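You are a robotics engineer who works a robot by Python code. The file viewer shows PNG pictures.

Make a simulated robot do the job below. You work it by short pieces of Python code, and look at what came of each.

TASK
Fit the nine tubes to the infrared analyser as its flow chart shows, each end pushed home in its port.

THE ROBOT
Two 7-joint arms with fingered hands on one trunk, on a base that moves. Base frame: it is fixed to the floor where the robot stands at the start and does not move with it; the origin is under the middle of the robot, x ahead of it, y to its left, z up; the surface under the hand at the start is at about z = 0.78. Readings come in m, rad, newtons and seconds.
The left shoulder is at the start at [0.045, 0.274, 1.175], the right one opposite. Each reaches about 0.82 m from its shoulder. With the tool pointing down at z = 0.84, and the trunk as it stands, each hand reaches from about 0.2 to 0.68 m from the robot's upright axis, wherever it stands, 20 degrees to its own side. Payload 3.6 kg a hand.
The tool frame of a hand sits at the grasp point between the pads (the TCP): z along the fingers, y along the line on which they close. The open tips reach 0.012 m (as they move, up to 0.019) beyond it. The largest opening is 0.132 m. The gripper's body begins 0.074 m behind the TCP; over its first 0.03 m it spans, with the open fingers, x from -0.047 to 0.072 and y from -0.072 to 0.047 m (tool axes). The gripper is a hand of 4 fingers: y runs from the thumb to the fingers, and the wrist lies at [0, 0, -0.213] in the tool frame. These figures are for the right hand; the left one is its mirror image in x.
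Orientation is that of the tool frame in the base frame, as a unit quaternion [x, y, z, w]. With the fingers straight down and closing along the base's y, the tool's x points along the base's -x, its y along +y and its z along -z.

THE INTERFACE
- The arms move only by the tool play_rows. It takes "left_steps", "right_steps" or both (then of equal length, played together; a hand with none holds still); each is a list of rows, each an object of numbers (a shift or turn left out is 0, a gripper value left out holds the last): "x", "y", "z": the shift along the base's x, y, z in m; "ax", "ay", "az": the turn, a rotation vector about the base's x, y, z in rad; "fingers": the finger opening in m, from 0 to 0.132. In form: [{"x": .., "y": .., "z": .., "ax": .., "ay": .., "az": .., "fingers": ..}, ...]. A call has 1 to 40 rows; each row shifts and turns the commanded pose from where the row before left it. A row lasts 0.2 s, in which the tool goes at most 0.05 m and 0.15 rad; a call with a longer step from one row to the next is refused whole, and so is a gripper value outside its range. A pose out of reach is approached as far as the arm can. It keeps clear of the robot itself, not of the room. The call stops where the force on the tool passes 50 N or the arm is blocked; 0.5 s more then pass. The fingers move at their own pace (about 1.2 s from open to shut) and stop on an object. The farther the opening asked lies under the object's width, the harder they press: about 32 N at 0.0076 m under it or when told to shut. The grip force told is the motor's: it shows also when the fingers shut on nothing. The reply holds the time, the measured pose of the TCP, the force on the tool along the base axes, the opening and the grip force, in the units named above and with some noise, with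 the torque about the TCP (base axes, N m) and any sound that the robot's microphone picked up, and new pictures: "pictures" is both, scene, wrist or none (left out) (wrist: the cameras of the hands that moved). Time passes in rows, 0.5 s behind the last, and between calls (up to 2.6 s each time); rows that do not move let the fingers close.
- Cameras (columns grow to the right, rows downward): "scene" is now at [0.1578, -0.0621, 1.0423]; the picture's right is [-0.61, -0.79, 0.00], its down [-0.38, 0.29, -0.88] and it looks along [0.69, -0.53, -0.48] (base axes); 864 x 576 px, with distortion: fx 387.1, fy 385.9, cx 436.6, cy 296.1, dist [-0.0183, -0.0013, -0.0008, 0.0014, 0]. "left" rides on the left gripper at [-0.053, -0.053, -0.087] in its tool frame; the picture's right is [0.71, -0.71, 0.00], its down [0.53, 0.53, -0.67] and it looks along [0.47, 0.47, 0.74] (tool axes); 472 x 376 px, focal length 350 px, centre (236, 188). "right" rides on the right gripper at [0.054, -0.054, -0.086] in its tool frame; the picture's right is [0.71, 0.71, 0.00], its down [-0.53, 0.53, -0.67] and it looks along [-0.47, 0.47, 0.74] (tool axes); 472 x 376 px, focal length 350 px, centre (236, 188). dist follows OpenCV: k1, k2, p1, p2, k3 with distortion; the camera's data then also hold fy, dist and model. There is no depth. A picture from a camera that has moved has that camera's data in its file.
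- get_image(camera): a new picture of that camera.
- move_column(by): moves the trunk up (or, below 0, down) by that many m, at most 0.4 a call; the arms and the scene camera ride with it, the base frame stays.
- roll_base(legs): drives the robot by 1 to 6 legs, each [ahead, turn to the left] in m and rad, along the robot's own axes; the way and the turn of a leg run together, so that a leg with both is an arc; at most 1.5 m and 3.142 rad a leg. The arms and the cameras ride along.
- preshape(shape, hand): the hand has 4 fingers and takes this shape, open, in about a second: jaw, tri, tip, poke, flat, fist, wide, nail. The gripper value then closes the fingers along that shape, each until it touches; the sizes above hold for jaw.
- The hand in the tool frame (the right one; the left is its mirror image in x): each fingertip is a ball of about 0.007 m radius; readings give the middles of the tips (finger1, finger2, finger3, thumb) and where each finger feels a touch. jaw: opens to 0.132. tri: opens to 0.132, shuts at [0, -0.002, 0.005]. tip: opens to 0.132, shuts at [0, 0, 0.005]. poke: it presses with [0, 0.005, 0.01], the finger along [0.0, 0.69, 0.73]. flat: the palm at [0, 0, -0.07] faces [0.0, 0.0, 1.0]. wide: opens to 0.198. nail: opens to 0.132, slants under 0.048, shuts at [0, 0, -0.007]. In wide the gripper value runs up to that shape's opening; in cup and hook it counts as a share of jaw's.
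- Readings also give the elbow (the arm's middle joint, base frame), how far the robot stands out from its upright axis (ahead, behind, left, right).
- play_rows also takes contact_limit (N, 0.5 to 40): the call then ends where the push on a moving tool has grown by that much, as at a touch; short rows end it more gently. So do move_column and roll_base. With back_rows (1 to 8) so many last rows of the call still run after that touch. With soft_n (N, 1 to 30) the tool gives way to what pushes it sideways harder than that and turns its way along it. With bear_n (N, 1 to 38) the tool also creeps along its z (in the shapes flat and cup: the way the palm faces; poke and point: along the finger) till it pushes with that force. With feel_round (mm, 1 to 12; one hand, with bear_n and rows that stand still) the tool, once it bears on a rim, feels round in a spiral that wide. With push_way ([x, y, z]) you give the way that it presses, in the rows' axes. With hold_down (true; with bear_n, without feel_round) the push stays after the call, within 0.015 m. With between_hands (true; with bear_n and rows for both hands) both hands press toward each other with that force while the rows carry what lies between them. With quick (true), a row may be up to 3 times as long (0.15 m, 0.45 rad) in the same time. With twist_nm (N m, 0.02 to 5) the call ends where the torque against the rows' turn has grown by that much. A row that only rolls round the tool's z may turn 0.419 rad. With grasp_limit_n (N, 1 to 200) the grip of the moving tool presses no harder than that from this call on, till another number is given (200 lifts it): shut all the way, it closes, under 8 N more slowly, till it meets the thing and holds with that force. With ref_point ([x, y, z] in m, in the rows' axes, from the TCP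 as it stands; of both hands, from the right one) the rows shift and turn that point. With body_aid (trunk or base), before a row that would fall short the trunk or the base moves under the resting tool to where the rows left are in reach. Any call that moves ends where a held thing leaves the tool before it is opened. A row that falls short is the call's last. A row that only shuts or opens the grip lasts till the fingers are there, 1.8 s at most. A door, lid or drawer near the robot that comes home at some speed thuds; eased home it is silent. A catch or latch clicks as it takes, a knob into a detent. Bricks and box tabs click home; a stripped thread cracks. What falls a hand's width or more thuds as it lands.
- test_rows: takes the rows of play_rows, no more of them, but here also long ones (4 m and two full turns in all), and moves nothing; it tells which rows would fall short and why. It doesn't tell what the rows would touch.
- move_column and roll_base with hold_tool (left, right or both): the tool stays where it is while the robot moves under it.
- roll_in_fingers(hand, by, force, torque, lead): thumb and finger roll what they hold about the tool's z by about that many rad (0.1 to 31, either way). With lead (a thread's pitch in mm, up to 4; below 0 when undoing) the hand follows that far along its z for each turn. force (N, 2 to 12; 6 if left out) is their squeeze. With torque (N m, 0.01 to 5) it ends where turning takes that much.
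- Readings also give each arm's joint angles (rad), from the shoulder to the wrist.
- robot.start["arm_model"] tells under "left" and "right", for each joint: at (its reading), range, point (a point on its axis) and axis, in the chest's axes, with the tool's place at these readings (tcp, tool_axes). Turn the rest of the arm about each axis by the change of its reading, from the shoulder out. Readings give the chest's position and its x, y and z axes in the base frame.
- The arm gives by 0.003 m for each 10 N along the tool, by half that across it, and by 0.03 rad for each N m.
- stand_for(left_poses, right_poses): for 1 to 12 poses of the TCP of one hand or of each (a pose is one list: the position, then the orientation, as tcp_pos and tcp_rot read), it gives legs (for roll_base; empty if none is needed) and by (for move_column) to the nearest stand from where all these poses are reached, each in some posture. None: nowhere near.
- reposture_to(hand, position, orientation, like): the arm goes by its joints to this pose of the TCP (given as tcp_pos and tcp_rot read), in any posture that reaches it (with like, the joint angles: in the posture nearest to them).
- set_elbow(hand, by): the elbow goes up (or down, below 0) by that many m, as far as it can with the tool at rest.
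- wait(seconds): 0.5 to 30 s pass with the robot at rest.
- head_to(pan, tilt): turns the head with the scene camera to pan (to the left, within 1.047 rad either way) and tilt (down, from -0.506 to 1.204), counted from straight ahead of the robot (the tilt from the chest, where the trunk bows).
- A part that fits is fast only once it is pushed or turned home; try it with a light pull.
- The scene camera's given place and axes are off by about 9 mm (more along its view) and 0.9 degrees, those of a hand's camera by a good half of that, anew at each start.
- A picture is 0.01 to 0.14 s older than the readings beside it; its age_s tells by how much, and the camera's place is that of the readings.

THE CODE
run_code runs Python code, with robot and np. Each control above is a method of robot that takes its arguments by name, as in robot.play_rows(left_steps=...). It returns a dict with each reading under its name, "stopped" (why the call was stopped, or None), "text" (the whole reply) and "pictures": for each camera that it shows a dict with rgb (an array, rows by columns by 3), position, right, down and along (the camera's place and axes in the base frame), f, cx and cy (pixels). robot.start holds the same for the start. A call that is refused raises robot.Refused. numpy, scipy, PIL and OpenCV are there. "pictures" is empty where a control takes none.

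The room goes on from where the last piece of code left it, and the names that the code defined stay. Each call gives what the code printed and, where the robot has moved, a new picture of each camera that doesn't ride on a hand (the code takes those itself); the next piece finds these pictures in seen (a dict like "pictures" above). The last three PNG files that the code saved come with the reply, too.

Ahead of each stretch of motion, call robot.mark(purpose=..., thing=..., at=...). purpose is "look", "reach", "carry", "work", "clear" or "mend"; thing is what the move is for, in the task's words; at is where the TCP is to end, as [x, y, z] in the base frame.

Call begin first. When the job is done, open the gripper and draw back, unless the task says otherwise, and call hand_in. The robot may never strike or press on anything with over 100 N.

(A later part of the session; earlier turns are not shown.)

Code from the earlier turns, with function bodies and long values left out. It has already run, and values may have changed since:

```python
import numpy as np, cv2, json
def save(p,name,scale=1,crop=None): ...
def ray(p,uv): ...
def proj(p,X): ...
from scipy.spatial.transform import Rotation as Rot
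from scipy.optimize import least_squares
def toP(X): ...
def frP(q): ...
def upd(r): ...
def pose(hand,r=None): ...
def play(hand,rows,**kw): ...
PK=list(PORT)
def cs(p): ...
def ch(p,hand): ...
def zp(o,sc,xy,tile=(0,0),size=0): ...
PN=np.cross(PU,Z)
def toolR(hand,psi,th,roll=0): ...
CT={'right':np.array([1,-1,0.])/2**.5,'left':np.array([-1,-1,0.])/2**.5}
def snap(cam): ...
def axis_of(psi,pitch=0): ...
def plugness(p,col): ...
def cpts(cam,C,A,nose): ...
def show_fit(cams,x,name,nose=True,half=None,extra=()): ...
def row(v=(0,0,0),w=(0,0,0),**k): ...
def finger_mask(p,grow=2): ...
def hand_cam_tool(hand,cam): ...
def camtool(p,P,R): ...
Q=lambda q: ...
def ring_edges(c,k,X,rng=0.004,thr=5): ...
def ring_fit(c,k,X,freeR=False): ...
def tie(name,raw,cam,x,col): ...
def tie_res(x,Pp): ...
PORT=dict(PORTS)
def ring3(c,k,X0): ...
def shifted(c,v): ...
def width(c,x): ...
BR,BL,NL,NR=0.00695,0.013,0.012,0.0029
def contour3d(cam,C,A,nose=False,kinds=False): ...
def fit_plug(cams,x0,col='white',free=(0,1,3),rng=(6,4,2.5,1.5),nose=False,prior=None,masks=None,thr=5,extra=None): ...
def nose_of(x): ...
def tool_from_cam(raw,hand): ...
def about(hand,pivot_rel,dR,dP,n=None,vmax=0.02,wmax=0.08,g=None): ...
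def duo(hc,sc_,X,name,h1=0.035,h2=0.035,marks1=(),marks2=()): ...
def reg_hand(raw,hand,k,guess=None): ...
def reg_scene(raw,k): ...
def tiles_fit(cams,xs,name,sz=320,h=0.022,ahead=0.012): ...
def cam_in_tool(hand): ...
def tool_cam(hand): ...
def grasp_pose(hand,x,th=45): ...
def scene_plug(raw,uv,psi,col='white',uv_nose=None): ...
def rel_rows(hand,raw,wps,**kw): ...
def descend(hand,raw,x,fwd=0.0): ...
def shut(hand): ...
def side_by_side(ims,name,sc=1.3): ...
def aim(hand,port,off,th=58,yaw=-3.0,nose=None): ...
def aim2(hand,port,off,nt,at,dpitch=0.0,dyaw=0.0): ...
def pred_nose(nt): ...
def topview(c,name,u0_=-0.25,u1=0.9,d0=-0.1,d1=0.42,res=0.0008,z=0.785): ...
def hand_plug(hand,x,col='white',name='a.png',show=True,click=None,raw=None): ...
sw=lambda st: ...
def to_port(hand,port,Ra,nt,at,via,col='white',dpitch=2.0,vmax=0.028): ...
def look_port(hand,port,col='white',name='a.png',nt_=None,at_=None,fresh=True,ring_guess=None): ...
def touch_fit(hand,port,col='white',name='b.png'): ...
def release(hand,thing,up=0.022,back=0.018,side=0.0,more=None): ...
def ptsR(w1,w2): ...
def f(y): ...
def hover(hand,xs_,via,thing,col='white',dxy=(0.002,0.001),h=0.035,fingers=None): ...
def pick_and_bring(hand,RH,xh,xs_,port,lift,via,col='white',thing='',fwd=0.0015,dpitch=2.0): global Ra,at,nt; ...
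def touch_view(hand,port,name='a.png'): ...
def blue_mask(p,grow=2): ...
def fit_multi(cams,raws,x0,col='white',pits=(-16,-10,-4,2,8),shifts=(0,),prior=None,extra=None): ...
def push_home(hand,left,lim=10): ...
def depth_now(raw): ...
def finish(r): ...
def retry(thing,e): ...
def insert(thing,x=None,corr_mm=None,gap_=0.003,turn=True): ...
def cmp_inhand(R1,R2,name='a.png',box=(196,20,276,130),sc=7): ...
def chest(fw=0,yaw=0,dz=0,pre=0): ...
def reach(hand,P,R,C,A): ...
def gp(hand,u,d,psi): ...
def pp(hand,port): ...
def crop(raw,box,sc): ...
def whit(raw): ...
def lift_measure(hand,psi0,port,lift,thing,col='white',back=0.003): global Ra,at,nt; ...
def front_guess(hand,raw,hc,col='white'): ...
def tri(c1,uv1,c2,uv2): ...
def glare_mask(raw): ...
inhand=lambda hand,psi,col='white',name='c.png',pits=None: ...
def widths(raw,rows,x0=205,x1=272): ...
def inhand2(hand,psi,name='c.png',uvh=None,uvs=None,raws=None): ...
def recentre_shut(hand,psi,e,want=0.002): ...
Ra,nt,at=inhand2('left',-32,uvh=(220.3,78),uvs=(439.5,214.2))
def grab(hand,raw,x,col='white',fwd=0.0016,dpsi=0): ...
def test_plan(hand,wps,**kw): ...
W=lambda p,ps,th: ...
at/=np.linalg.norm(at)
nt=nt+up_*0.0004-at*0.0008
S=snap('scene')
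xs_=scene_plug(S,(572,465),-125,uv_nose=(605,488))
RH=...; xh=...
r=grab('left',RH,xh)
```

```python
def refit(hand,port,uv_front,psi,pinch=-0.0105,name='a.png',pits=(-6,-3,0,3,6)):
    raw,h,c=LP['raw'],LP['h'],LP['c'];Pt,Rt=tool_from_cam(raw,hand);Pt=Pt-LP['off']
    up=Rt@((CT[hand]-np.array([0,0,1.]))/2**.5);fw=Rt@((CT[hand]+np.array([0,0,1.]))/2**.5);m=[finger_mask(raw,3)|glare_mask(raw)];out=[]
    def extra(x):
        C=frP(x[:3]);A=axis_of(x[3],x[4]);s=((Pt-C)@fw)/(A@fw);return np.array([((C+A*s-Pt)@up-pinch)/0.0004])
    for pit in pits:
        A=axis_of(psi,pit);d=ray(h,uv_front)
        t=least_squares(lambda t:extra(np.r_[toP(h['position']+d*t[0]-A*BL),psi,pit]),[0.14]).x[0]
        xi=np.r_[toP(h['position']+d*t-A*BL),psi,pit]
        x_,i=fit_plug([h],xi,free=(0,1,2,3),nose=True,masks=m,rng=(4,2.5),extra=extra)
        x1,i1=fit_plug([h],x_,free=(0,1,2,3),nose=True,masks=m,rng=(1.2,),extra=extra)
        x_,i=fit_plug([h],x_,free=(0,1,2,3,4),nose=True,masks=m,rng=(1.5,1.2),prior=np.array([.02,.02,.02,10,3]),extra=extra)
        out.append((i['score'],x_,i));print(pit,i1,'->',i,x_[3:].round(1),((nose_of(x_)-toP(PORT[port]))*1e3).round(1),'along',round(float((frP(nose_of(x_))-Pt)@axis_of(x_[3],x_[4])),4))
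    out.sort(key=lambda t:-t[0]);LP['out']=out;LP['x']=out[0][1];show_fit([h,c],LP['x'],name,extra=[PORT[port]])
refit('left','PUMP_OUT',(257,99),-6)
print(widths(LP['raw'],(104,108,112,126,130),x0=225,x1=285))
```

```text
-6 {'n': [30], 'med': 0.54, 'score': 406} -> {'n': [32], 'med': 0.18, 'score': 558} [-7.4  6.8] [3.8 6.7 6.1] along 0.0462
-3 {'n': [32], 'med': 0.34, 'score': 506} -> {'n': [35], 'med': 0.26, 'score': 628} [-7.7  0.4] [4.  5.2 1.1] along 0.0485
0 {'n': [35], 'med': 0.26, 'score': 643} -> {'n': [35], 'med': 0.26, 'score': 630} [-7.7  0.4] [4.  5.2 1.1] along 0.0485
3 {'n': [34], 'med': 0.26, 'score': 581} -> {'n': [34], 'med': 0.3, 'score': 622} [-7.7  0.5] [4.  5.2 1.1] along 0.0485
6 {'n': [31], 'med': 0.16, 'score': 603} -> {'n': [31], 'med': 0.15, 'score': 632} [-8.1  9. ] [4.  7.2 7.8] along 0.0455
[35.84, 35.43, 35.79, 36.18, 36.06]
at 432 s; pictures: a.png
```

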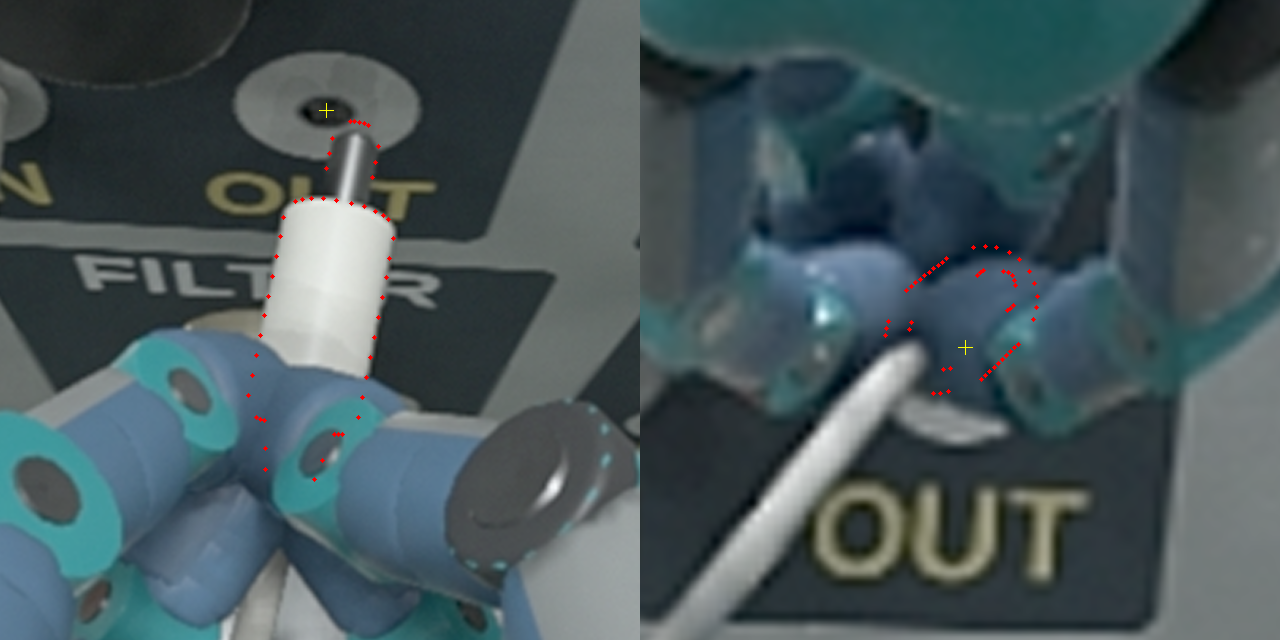

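```python
x2=[o for o in LP['out'] if o[1][4]<3][0][1].copy();LP['x']=x2
def insert_tip_first(thing,x,corr_mm,depth=0.0025):
    hand,port=LP['hand'],LP['port'];nose=frP(toP(PORT[port])+np.array(corr_mm)*1e-3)
    Pt,Rt=tool_from_cam(LP['raw'],hand);Pt=Pt-LP['off'];piv=nose-Pt;LP['piv_t']=Rt.T@piv
    dR=Rot.align_vectors([-PN],[axis_of(x[3],x[4])])[0].as_matrix();w=Rot.from_matrix(dR).as_rotvec();N=max(2,int(np.ceil(np.linalg.norm(w)/0.04)))
    g=0.003;dP=PORT[port]+PN*g-nose;dT=piv-dR@piv
    rows=[row(dP/2)]*2+[row(-PN*(g+depth)/4)]*4+[row(dT/N-PN*0.001/N,w/N)]*N+[row(-PN*(NL+0.005-depth-0.001)/6)]*6
    robot.mark(purpose="work",thing=thing,at=(pose(hand)[0]+dP+dT-PN*(g+NL)).tolist())
    return finish(play(hand,rows,contact_limit=7.5))
r=insert_tip_first('tube end into PUMP OUT',x2,[4.1,5.2,1.2])
```

```text
t 434.8 stopped: stopped in row 13 (left hand): the force on the tool changed by as much as was asked; the commanded pose now lies on the row's line, as far along as the tool got
left P [0.2054 0.0469 0.9661] F [-2.4, 0.9, 0.2] T [0.03, 0.02, 0.03] gap 0.0017 grip 30.0 q [1.97, 0.466, -1.756, 1.449, -2.135, 1.258, 1.005]
  > left_touch: [-, [0.0016, 0.0051, 0.0086], [0.0075, 0.0025, 0.0079], -]
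  > left joints allow a turn about the tool's z of: [4.189, -2.443]
  > stopped in row 13 (left hand): the force on the tool changed by as much as was asked; the commanded pose now lies on the row's line, as far along as the tool got
nose (if fixed in hand) mm [ 3.1 -1.4 -0.3]
(56, 0.03) [ 1.5 -0.1 -0.3]
at 435 s; pictures: scene, a.png
```

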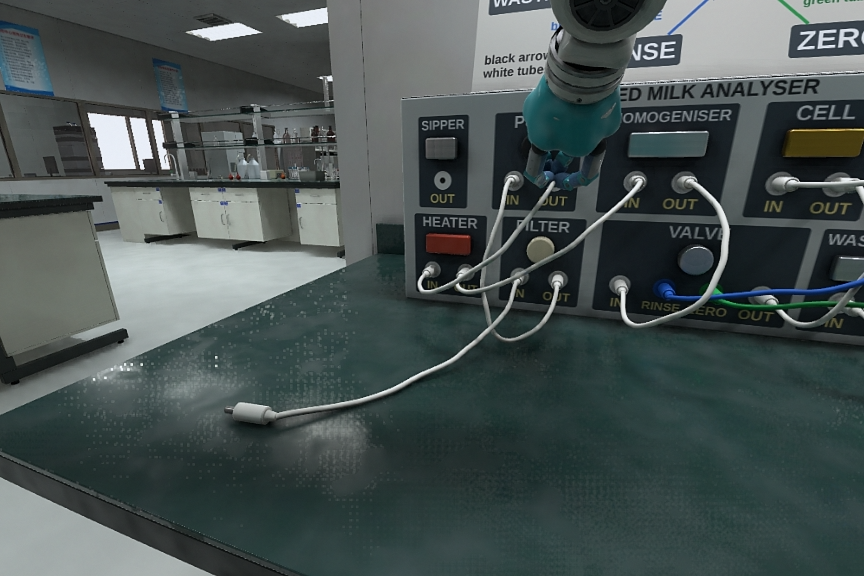

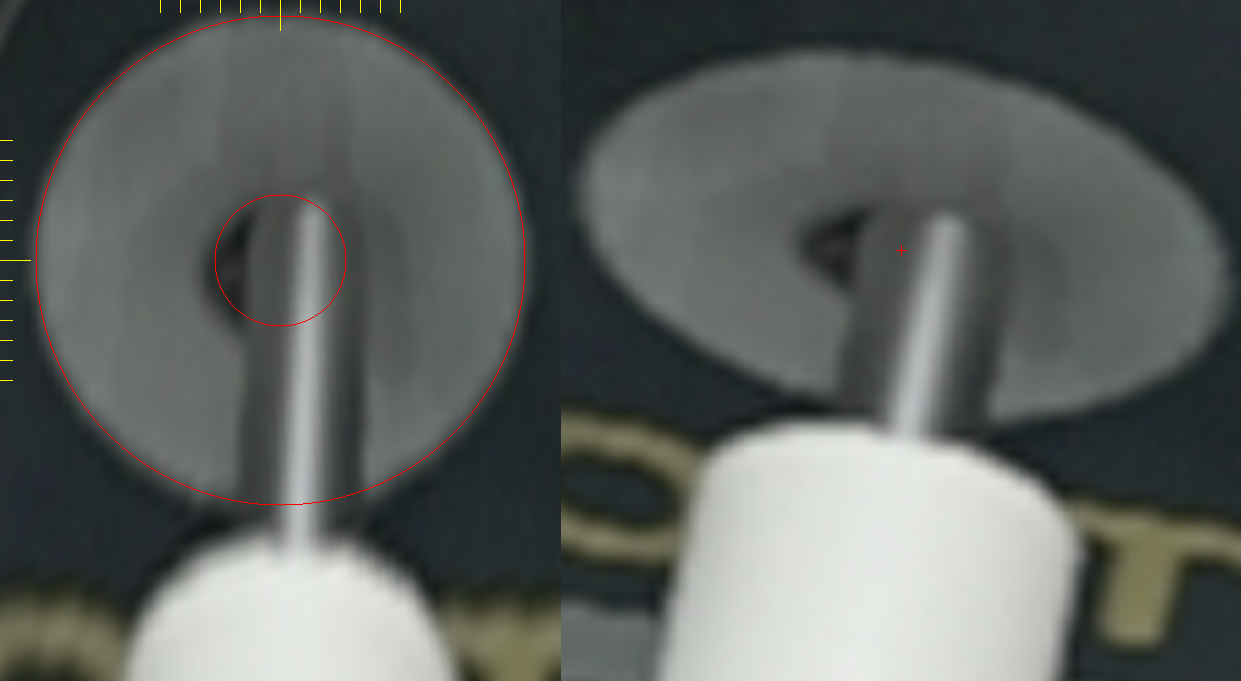

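```python
r=retry('tube end into PUMP OUT',[1.5,0,0.9])
```

```text
t 437.5 stopped: stopped in row 10 (left hand): the force on the tool changed by as much as was asked; the commanded pose now lies on the row's line, as far along as the tool got
left P [0.204  0.0351 0.9663] F [-2.8, 0.5, -0.9] T [-0.04, -0.01, -0.02] gap 0.0011 grip 26.8 q [1.958, 0.457, -1.752, 1.395, -2.128, 1.234, 0.962]
  > left_touch: [-, [0.002, 0.0046, 0.0077], [0.0078, 0.0014, 0.0084], -]
  > left joints allow a turn about the tool's z of: [4.189, -2.443]
  > heard: snap
  > stopped in row 10 (left hand): the force on the tool changed by as much as was asked; the commanded pose now lies on the row's line, as far along as the tool got
nose (if fixed in hand) mm [ -0.3 -12.2  -0.7]
at 437 s; pictures: scene, a.png
```

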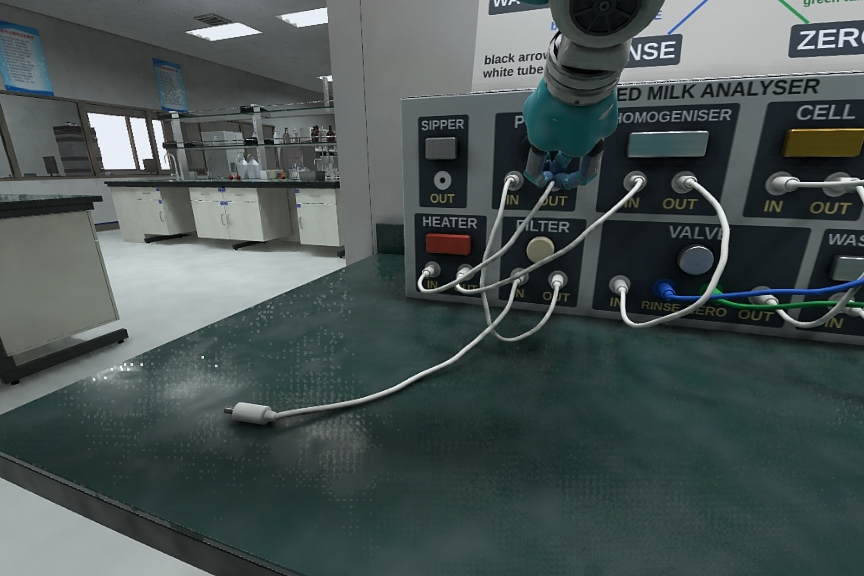

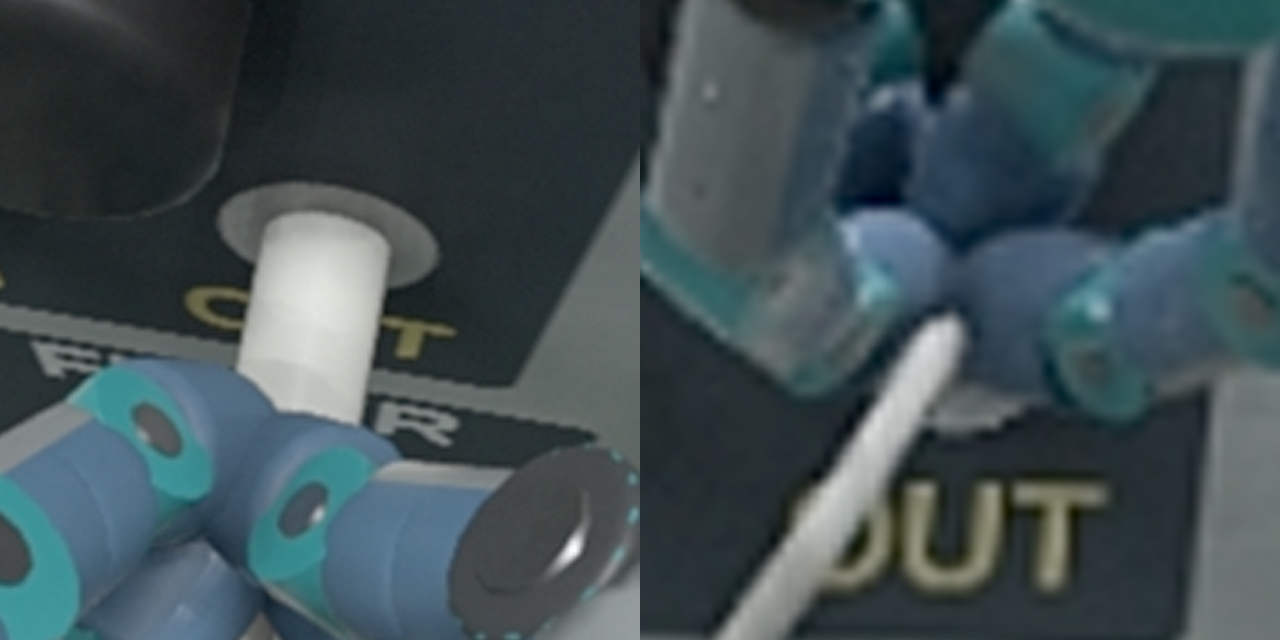

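```python
r=release('left','tube end in PUMP OUT',up=0.016,back=0.028,side=0.003)
S=snap('scene');xB=scene_plug(S,(252,413),97,uv_nose=(225,409));xs_=xB+[0,0,0,11,0]
xh,RH=hover('left',xs_,[([0.18,0.14,1.0],28,49),([0.07,0.265,0.915],88,45)],'free end of the FILTER IN tube',dxy=(0.002,0.002))
if xh is not None: xh,RH=hand_plug('left',xB+[0.002,0.002,0,0,0],raw=RH)
```

```text
t 438.8 stopped: None
left P [0.2075 0.0627 0.9821] F [-0.4, -0.6, 0.3] T [-0.03, 0.04, 0.01] gap 0.0224 grip 0.1 q [2.0, 0.489, -1.733, 1.513, -2.121, 1.307, 1.03]
  > left joints allow a turn about the tool's z of: [4.189, -2.443]
scene plug [ 0.0052  0.3167  0.7865 97.0235  0.    ] {'n': [49], 'med': 0.13, 'score': 963}
16 every row is in reach
t 442.4 stopped: None
left P [0.0224 0.3145 0.8306] F [0.2, 1.0, 0.0] T [0.03, -0.02, 0.02] gap 0.0221 grip 0.0 q [1.941, 0.541, -2.068, 1.794, -1.18, 1.593, 2.471]
  > left joints allow a turn about the tool's z of: [5.585, -0.698]
hand plug [ 0.007   0.3194  0.787  96.0846  0.    ] {'n': [42], 'med': 0.33, 'score': 754}
hand plug [ 0.007   0.3194  0.787  96.0848  0.    ] {'n': [42], 'med': 0.33, 'score': 752}
at 442 s; pictures: scene, a.png
```

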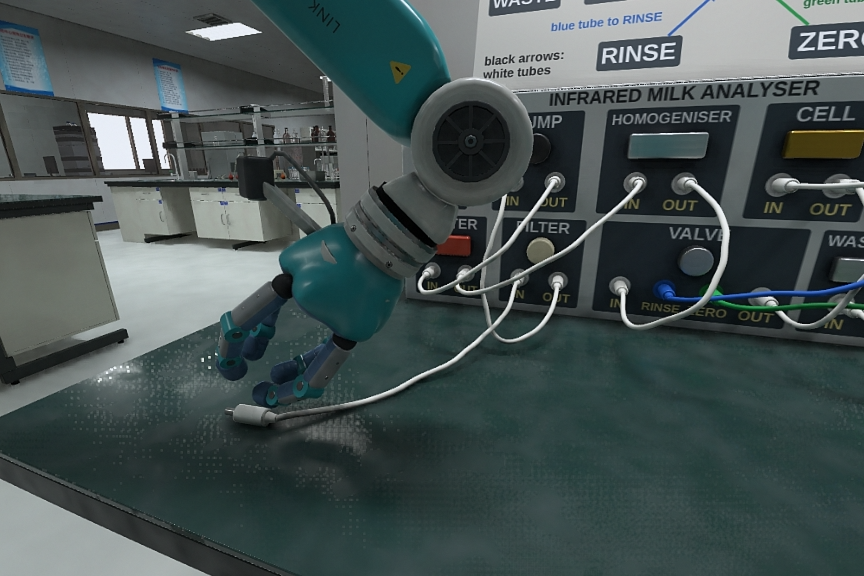

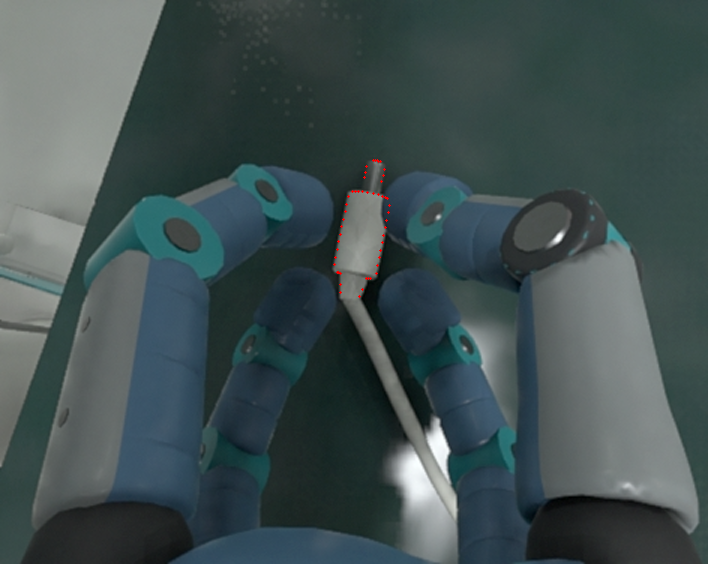

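```python
r=grab('left',RH,xh,dpsi=12)
if r: lift_measure('left',xh[3]+12,'SIP_OUT',[([0.032,0.295,0.84],106,45),([0.04,0.268,0.858],100,45)],'tube from FILTER IN to SIPPER OUT')
```

```text
t 444.7 stopped: stopped in row 8 (left hand): the force on the tool changed by as much as was asked; the commanded pose now lies on the row's line, as far along as the tool got
left P [0.0216 0.3144 0.7987] F [0.7, -1.0, 2.2] T [-0.03, -0.02, 0.02] gap 0.0226 grip 0.0 q [1.878, 0.504, -2.091, 1.761, -1.218, 1.548, 2.491]
  > left_touch: [-, [0.0038, 0.022, 0.0092], [0.0223, 0.0041, 0.0093], -]
  > left joints allow a turn about the tool's z of: [5.585, -0.698]
  > stopped in row 8 (left hand): the force on the tool changed by as much as was asked; the commanded pose now lies on the row's line, as far along as the tool got
at touch [234.6 144. ] 96.0 {'n': [44], 'med': 0.2, 'score': 717} 0.9248 [-0.0013  0.0022]
t 446.8 stopped: None
left P [0.0234 0.3149 0.7994] F [-0.1, 0.0, 5.5] T [0.03, 0.0, 0.0] gap 0.0014 grip 4.9 q [1.878, 0.499, -2.089, 1.761, -1.216, 1.55, 2.496]
  > left_touch: [-, [0.0028, 0.007, 0.0075], [0.0079, 0.0035, 0.0074], -]
  > left joints allow a turn about the tool's z of: [5.585, -0.698]
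[[-0.0081 -0.0004  0.0072]
 [-0.0002  0.0098  0.0043]
 [ 0.0112  0.0003  0.0053]
 [ 0.0002 -0.0064  0.0051]] lower tips 0.021
t 448.5 stopped: None
left P [0.0385 0.2688 0.8564] F [-0.3, 0.2, 0.7] T [0.01, -0.03, 0.0] gap 0.0011 grip 16.1 q [1.979, 0.501, -2.037, 1.672, -1.229, 1.656, 2.288]
  > left_touch: [-, [0.0036, 0.0081, 0.0102], [0.0074, 0.0029, 0.0091], -]
  > left joints allow a turn about the tool's z of: [5.236, -0.873]
[[-0.0056, -0.0001, 0.0067], [0.0001, 0.0084, 0.0039], [0.0101, -0.0001, 0.0038], [0.0003, -0.0034, 0.0032]]
996 [ 0.0211  0.2717  0.843  96.71   -8.0462] [31, 26] 0.26 0
992 [ 0.0211  0.2717  0.843  96.6847 -8.1569] [31, 27] 0.26 0
988 [ 0.0211  0.2717  0.843  96.6905 -8.1634] [31, 27] 0.26 0
nose [-0.0114 -0.0141  0.0416] axis [-0.3842 -0.4648  0.7977] along 0.0441 pinch height -0.0104 rel pitch -8.0
at 448 s; pictures: scene, b.png, c.png
```

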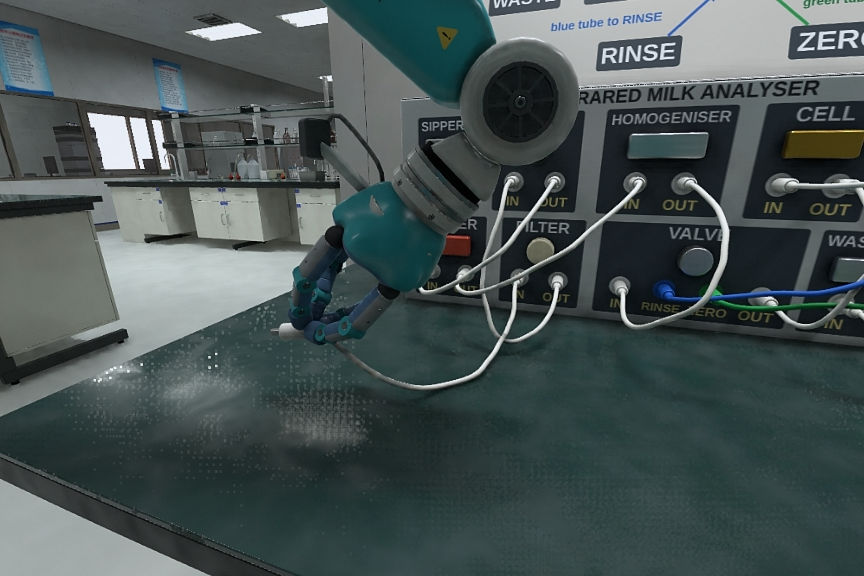

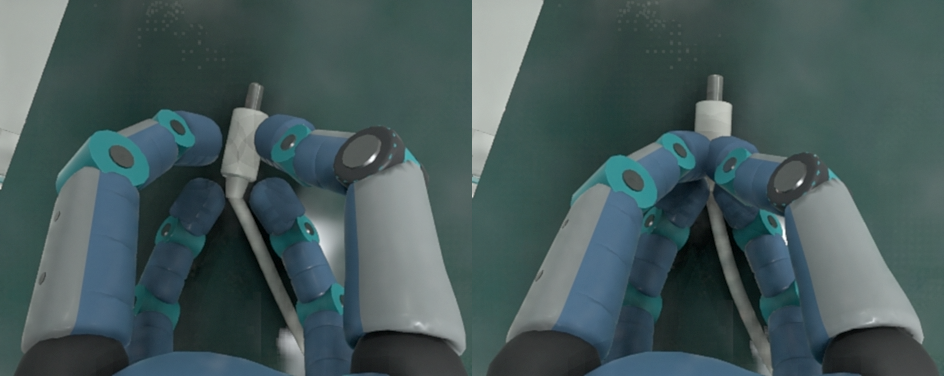

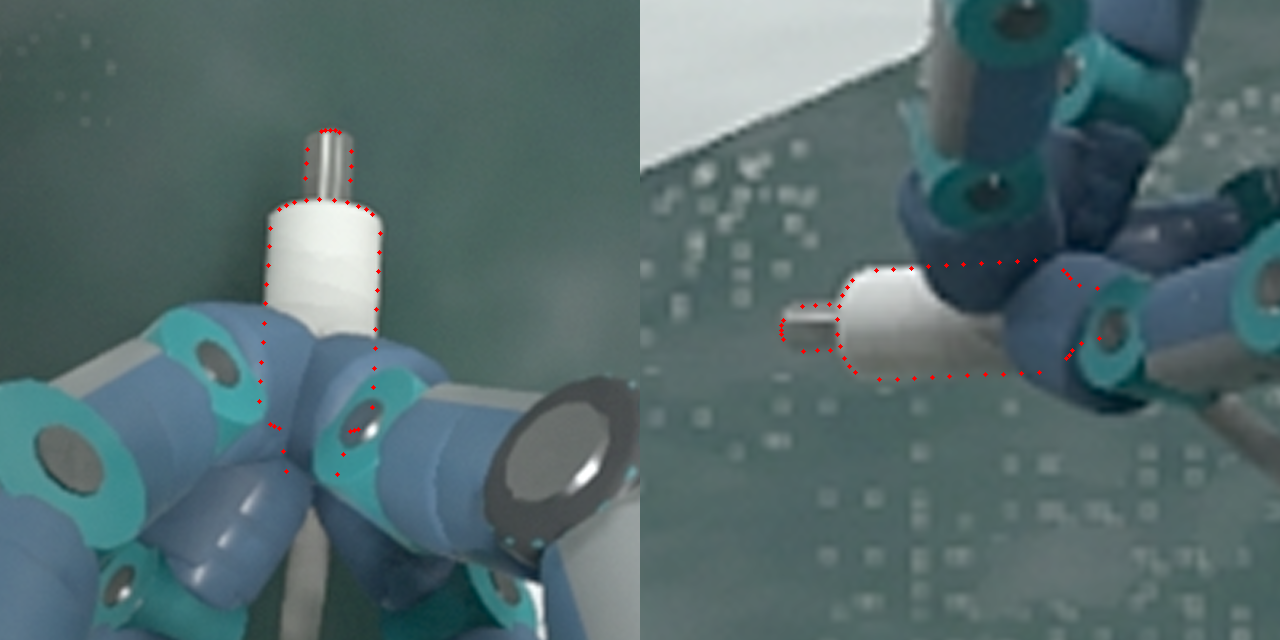

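```python
to_port('left','SIP_OUT',Ra,nt,at,[([0.04,0.2,0.935],52,48),([0.054,0.122,0.972],12,53)],dpitch=1.0)
cmp_inhand(Ra,LP['raw'],name='b.png',box=(198,50,278,146))
```

```text
[ 3.2694 54.0359] [0.0598 0.0539 0.9661]
17 every row is in reach
t 452.4 stopped: None
left P [0.0616 0.0545 0.9661] F [-0.5, -0.2, -0.1] T [-0.01, -0.01, -0.02] gap 0.0008 grip 20.9 q [2.128, 0.873, -2.121, 1.829, -2.267, 0.874, 1.1]
  > left_touch: [-, [0.0032, 0.0069, 0.0101], [0.0072, 0.0028, 0.0093], -]
  > left joints allow a turn about the tool's z of: [4.363, -2.967]
[[-0.0056, -0.0001, 0.0067], [0.0001, 0.0084, 0.0039], [0.0094, -0.0001, 0.0053], [0.0003, -0.0034, 0.0032]]
ring [-1.1 -0.6  1.2] (53, 0.05)
629 [2.1 1.5] [32] 0.12 nose-port mm [ 0.1 10.2  0.3]
593 [2.1 9.6] [31] 0.25 nose-port mm [ 0.1 11.8  6.5]
521 [-2.6 10. ] [32] 0.35 nose-port mm [ 1.8 11.9  6.8]
predicted [ 1.8 10.7 -0.2]
[(80, np.float64(242.1), np.float64(2.32)), (86, np.float64(241.9), np.float64(2.27)), (92, np.float64(241.6), np.float64(2.54)), (98, np.float64(241.1), np.float64(2.32)), (104, np.float64(241.1), np.float64(31.89)), (110, np.float64(241.8), np.float64(34.95)), (116, np.float64(241.5), np.float64(34.85)), (122, np.float64(241.2), np.float64(35.24)), (128, np.float64(241.0), np.float64(35.48)), (134, np.float64(242.6), np.float64(31.08))]
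[(80, np.float64(253.3), np.float64(-2.74)), (86, np.float64(239.7), np.float64(3.05)), (92, np.float64(239.7), np.float64(3.08)), (98, np.float64(238.0), np.float64(6.35)), (104, np.float64(238.4), np.float64(34.5)), (110, np.float64(238.7), np.float64(34.56)), (116, np.float64(238.7), np.float64(35.08)), (122, np.float64(238.5), np.float64(35.11)), (128, np.float64(238.3), np.float64(35.17)), (134, np.float64(241.2), np.float64(29.23))]
at 452 s; pictures: scene, a.png, b.png
```

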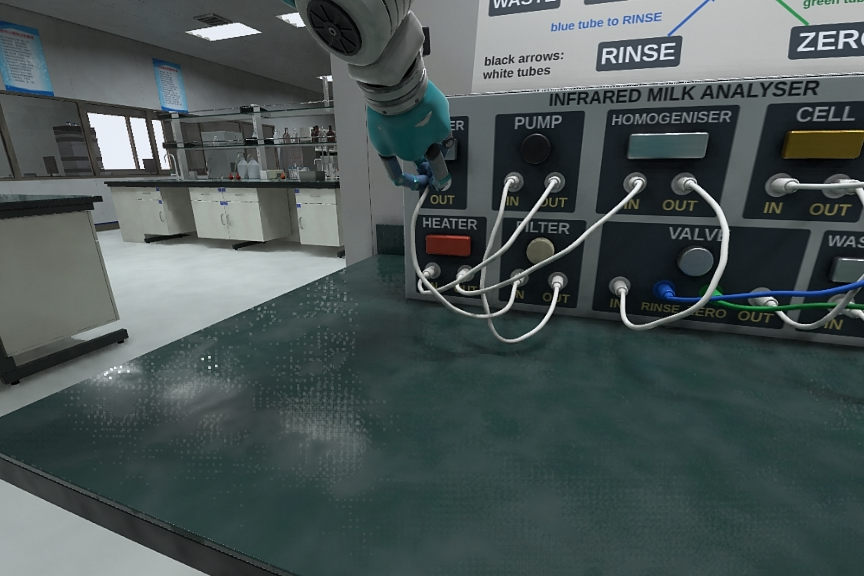

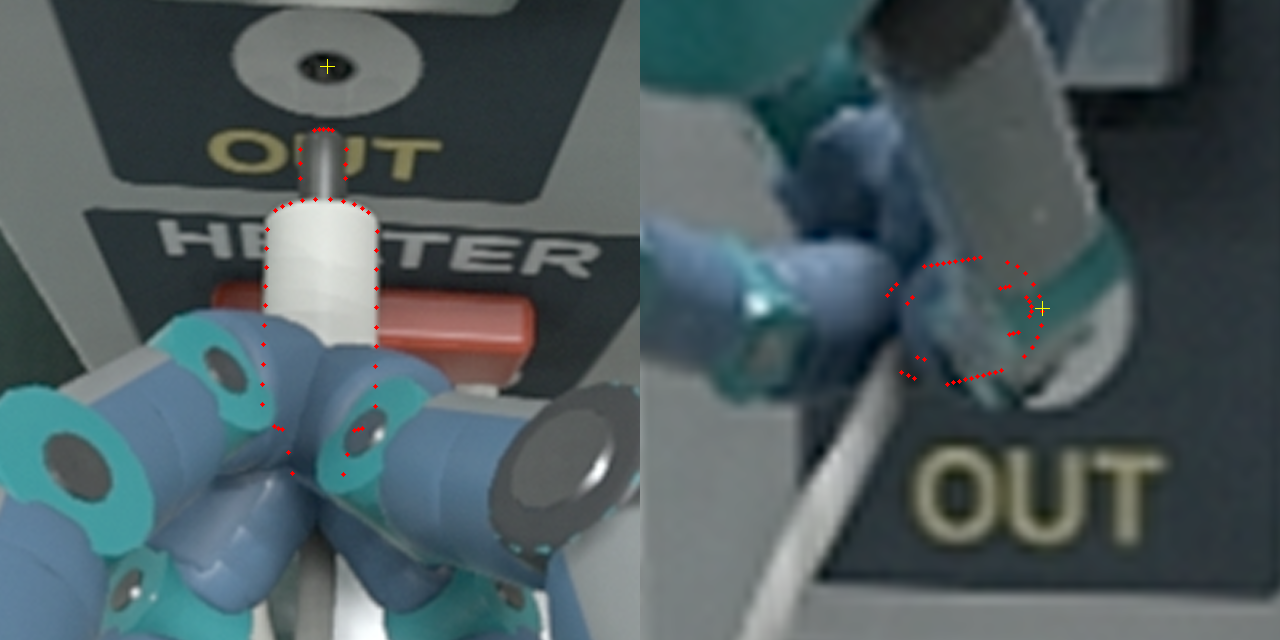

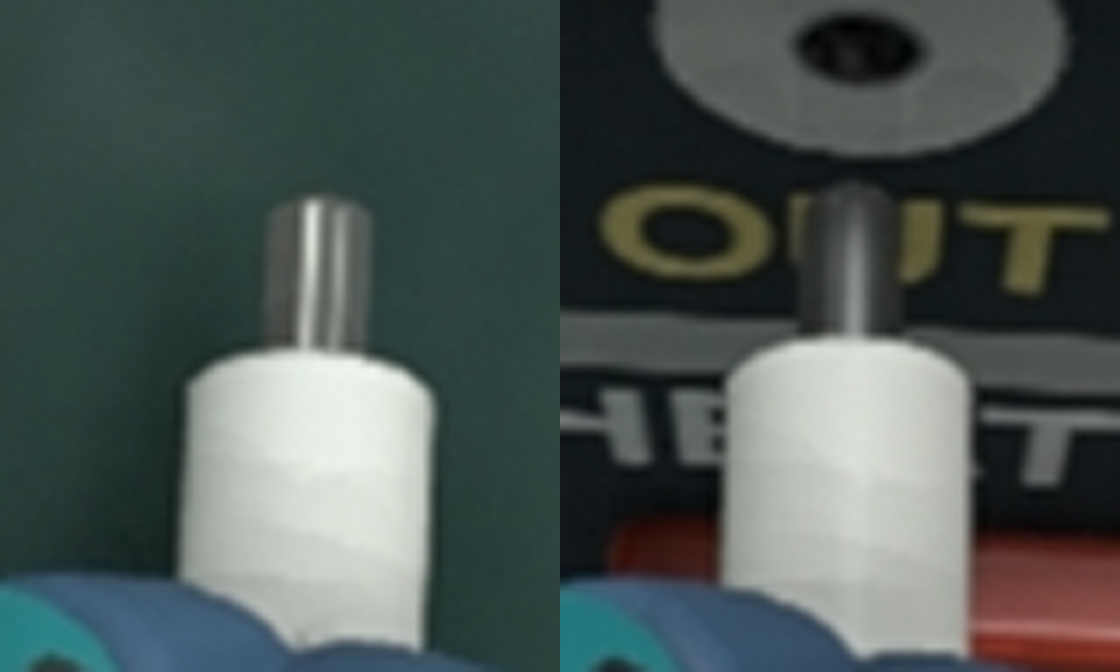

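```python
r=insert('tube end into SIPPER OUT',x=LP['x'],corr_mm=[0.5,10.3,0.9])
```

```text
t 454.4 stopped: stopped in row 7 (left hand): the force on the tool changed by as much as was asked; the commanded pose now lies on the row's line, as far along as the tool got
left P [0.0586 0.0438 0.9642] F [-2.9, 1.6, -0.3] T [-0.01, 0.04, 0.03] gap 0.0013 grip 29.8 q [2.119, 0.883, -2.122, 1.775, -2.215, 0.796, 1.002]
  > left_touch: [-, [0.0026, 0.0069, 0.0095], [0.0073, 0.003, 0.0089], -]
  > left joints allow a turn about the tool's z of: [4.363, -2.967]
  > stopped in row 7 (left hand): the force on the tool changed by as much as was asked; the commanded pose now lies on the row's line, as far along as the tool got
nose (if fixed in hand) mm [-0.2 -0.1 -2.1]
(40, 0.04) [ 0.6 -0.5 -1.1]
at 454 s; pictures: scene, a.png
```

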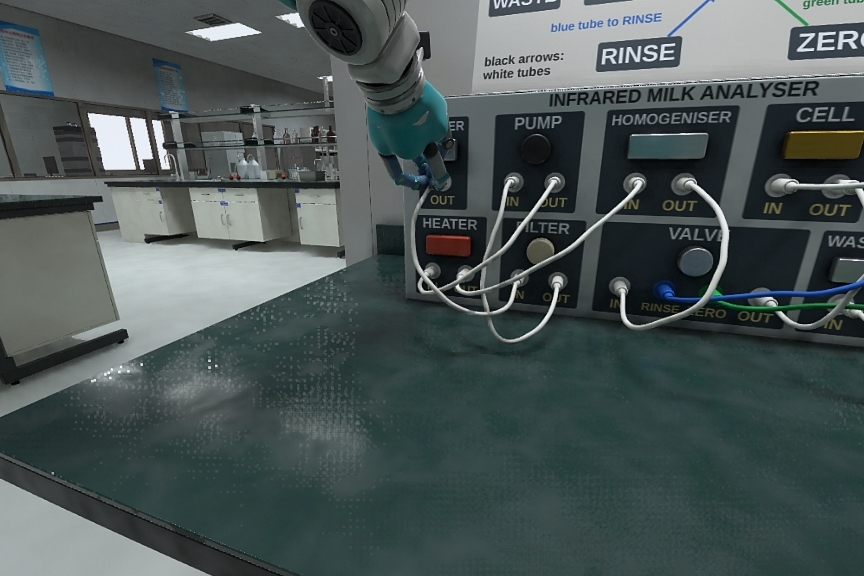

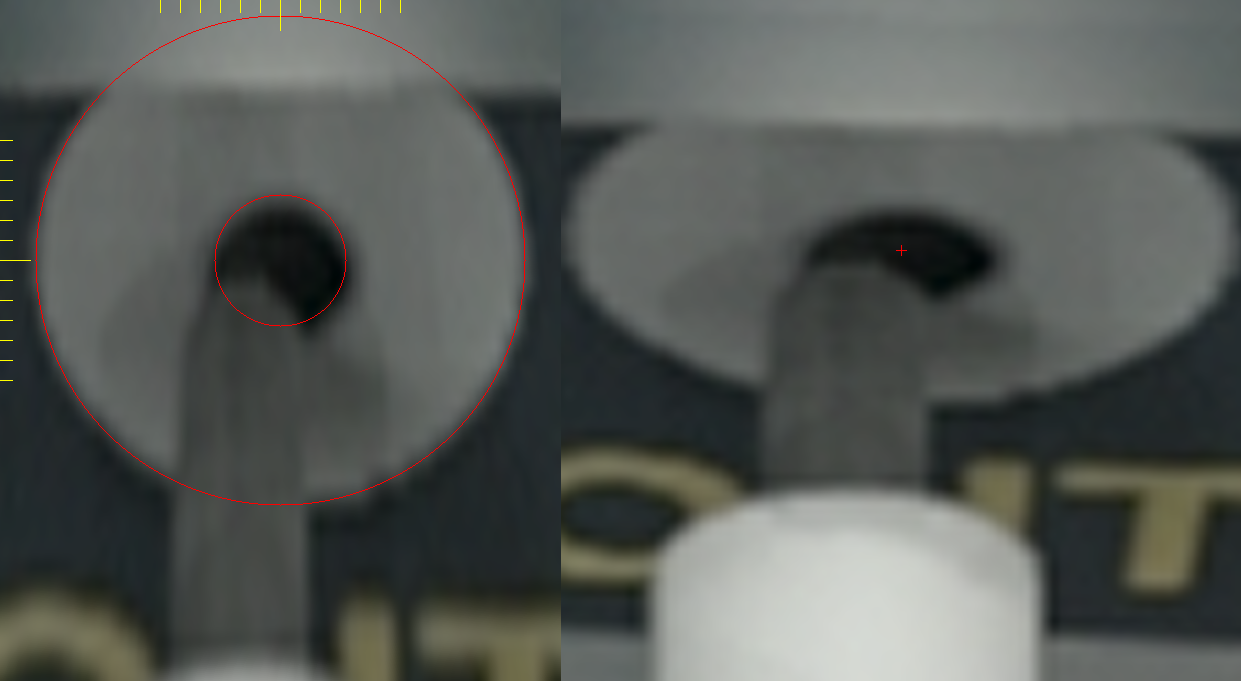

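```python
r=retry('tube end into SIPPER OUT',[-1.8,0,-2.5])
```

```text
t 456.0 stopped: stopped in row 6 (left hand): the force on the tool changed by as much as was asked; the commanded pose now lies on the row's line, as far along as the tool got
left P [0.0588 0.0439 0.9681] F [-0.7, 0.3, 0.3] T [0.02, -0.03, 0.0] gap 0.001 grip 30.3 q [2.121, 0.88, -2.117, 1.77, -2.206, 0.801, 0.995]
  > left_touch: [-, [0.0024, 0.0063, 0.0085], [0.0067, 0.0024, 0.0078], -]
  > left joints allow a turn about the tool's z of: [4.363, -2.967]
  > stopped in row 6 (left hand): the force on the tool changed by as much as was asked; the commanded pose now lies on the row's line, as far along as the tool got
nose (if fixed in hand) mm [ 0.6 -2.4  1.9]
(38, 0.05) [-0.4 -1.3  0.2]
at 456 s; pictures: scene, a.png
```

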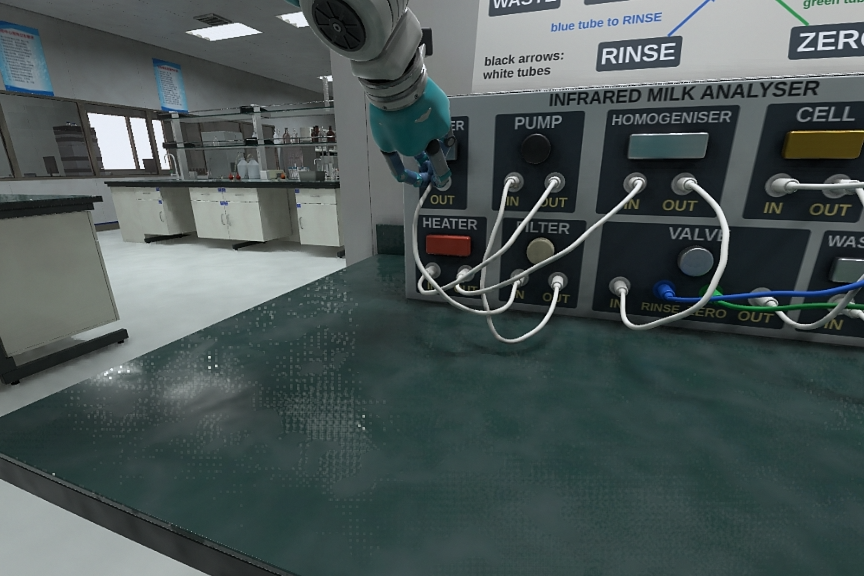

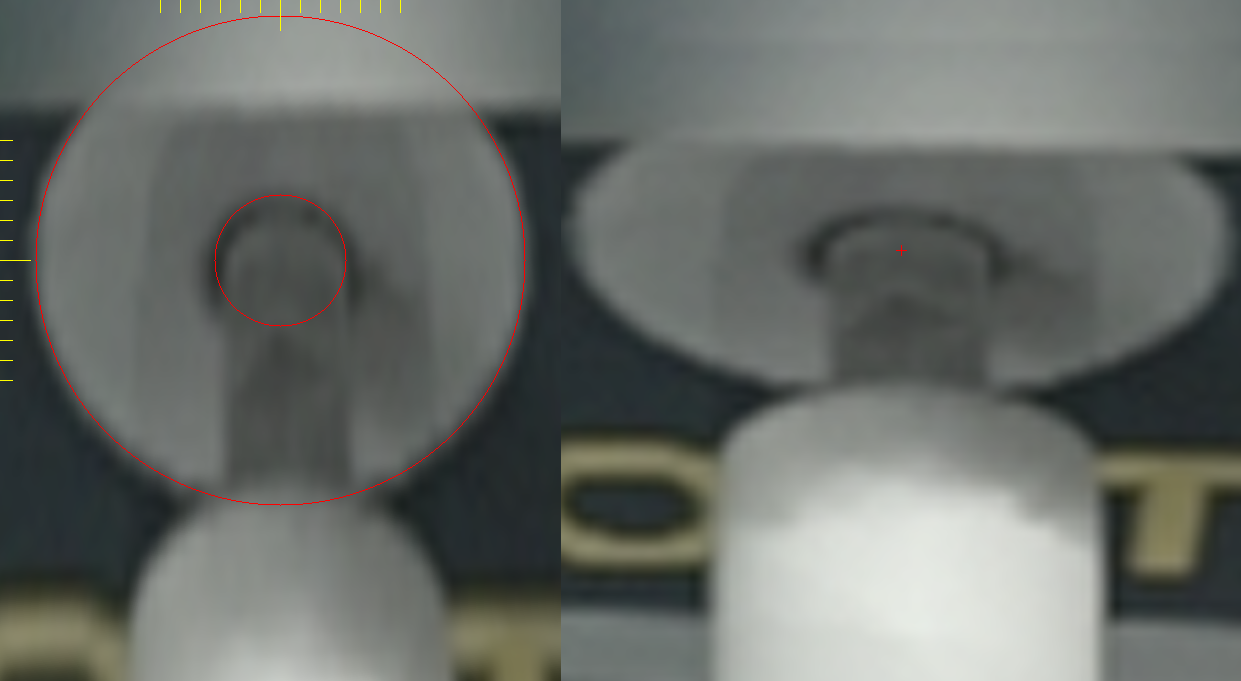

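```python
robot.mark(purpose="work",thing='tube end into SIPPER OUT',at=(pose('left')[0]-PN*0.01).tolist())
r=finish(push_home('left',0.0095,lim=10))
```

```text
t 457.7 stopped: None
left P [0.0597 0.0344 0.9656] F [-7.2, 5.4, -1.3] T [0.03, 0.01, 0.05] gap 0.0011 grip 30.5 q [2.105, 0.866, -2.114, 1.721, -2.178, 0.778, 0.956]
  > left_touch: [-, [0.0017, 0.0066, 0.0081], [0.0055, 0.0021, 0.0081], -]
  > left joints allow a turn about the tool's z of: [4.363, -3.142]
  > heard: snap
nose (if fixed in hand) mm [ 0.9 -9.7  0.1]
at 458 s; pictures: scene, a.png
```

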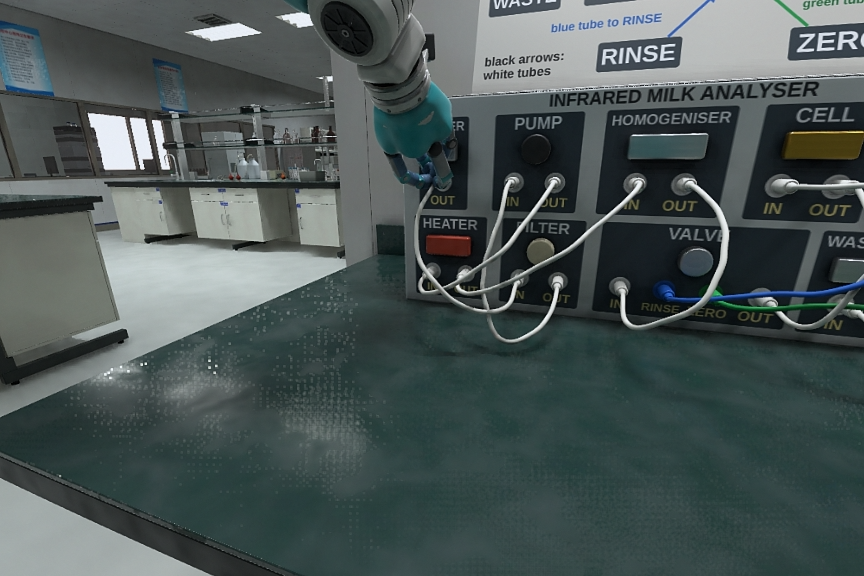

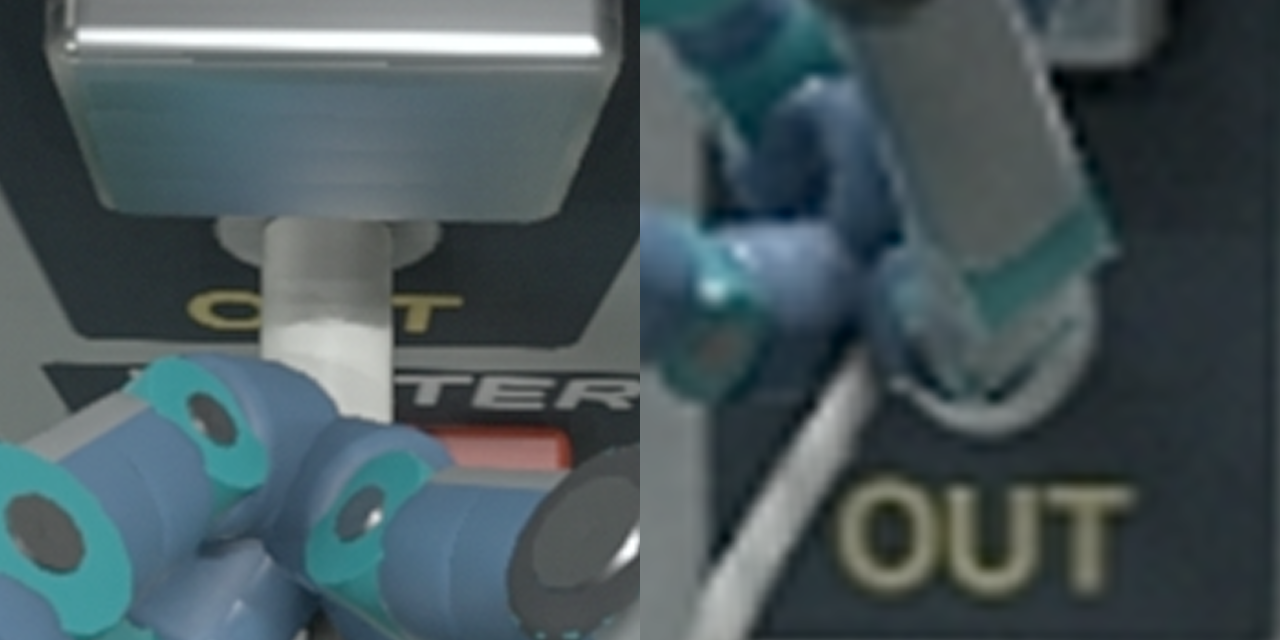

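```python
r=release('left','tube end in SIPPER OUT',up=0.016,back=0.028,more=[(frP([0.045,0.13,1.02]),toolR('left',0,50),None),(frP([-0.06,0.27,1.05]),toolR('left',0,40),None)])
robot.mark(purpose="look",thing="all nine tubes and the flow chart",at=pose('left')[0].tolist())
r=upd(robot.head_to(pan=-0.15,tilt=-0.03))
imgs=[snap('scene') for _ in range(4)];S=imgs[0];c=cs(S)
avg=np.mean([i['rgb'].astype(np.float32) for i in imgs],0)
tiles=[]
for k in PK:
    m=proj(c,PORT[k]+PN*0.012);sc=5.5;M=np.array([[sc,0,110-m[0]*sc],[0,sc,110-m[1]*sc]])
    t=cv2.warpAffine((255*(avg/255)**0.8).astype(np.uint8),M,(220,220),flags=cv2.INTER_CUBIC).copy();cv2.putText(t,k,(4,16),0,0.5,(255,255,0));tiles.append(t)
save(np.vstack([np.hstack(tiles[i:i+6]) for i in range(0,18,6)]),'a.png')
save(cv2.resize(avg.astype(np.uint8)[:,150:730],None,fx=2,fy=2,interpolation=cv2.INTER_CUBIC),'b.png')
```

```text
t 460.6 stopped: None
left P [-0.0596  0.2662  1.0517] F [0.1, -0.6, 0.4] T [0.0, -0.01, 0.01] gap 0.0225 grip 0.1 q [2.531, 1.716, -2.068, 2.447, -1.707, 1.157, 0.447]
  > left joints allow a turn about the tool's z of: [3.316, -2.443]
at 462 s; pictures: scene, a.png, b.png
```

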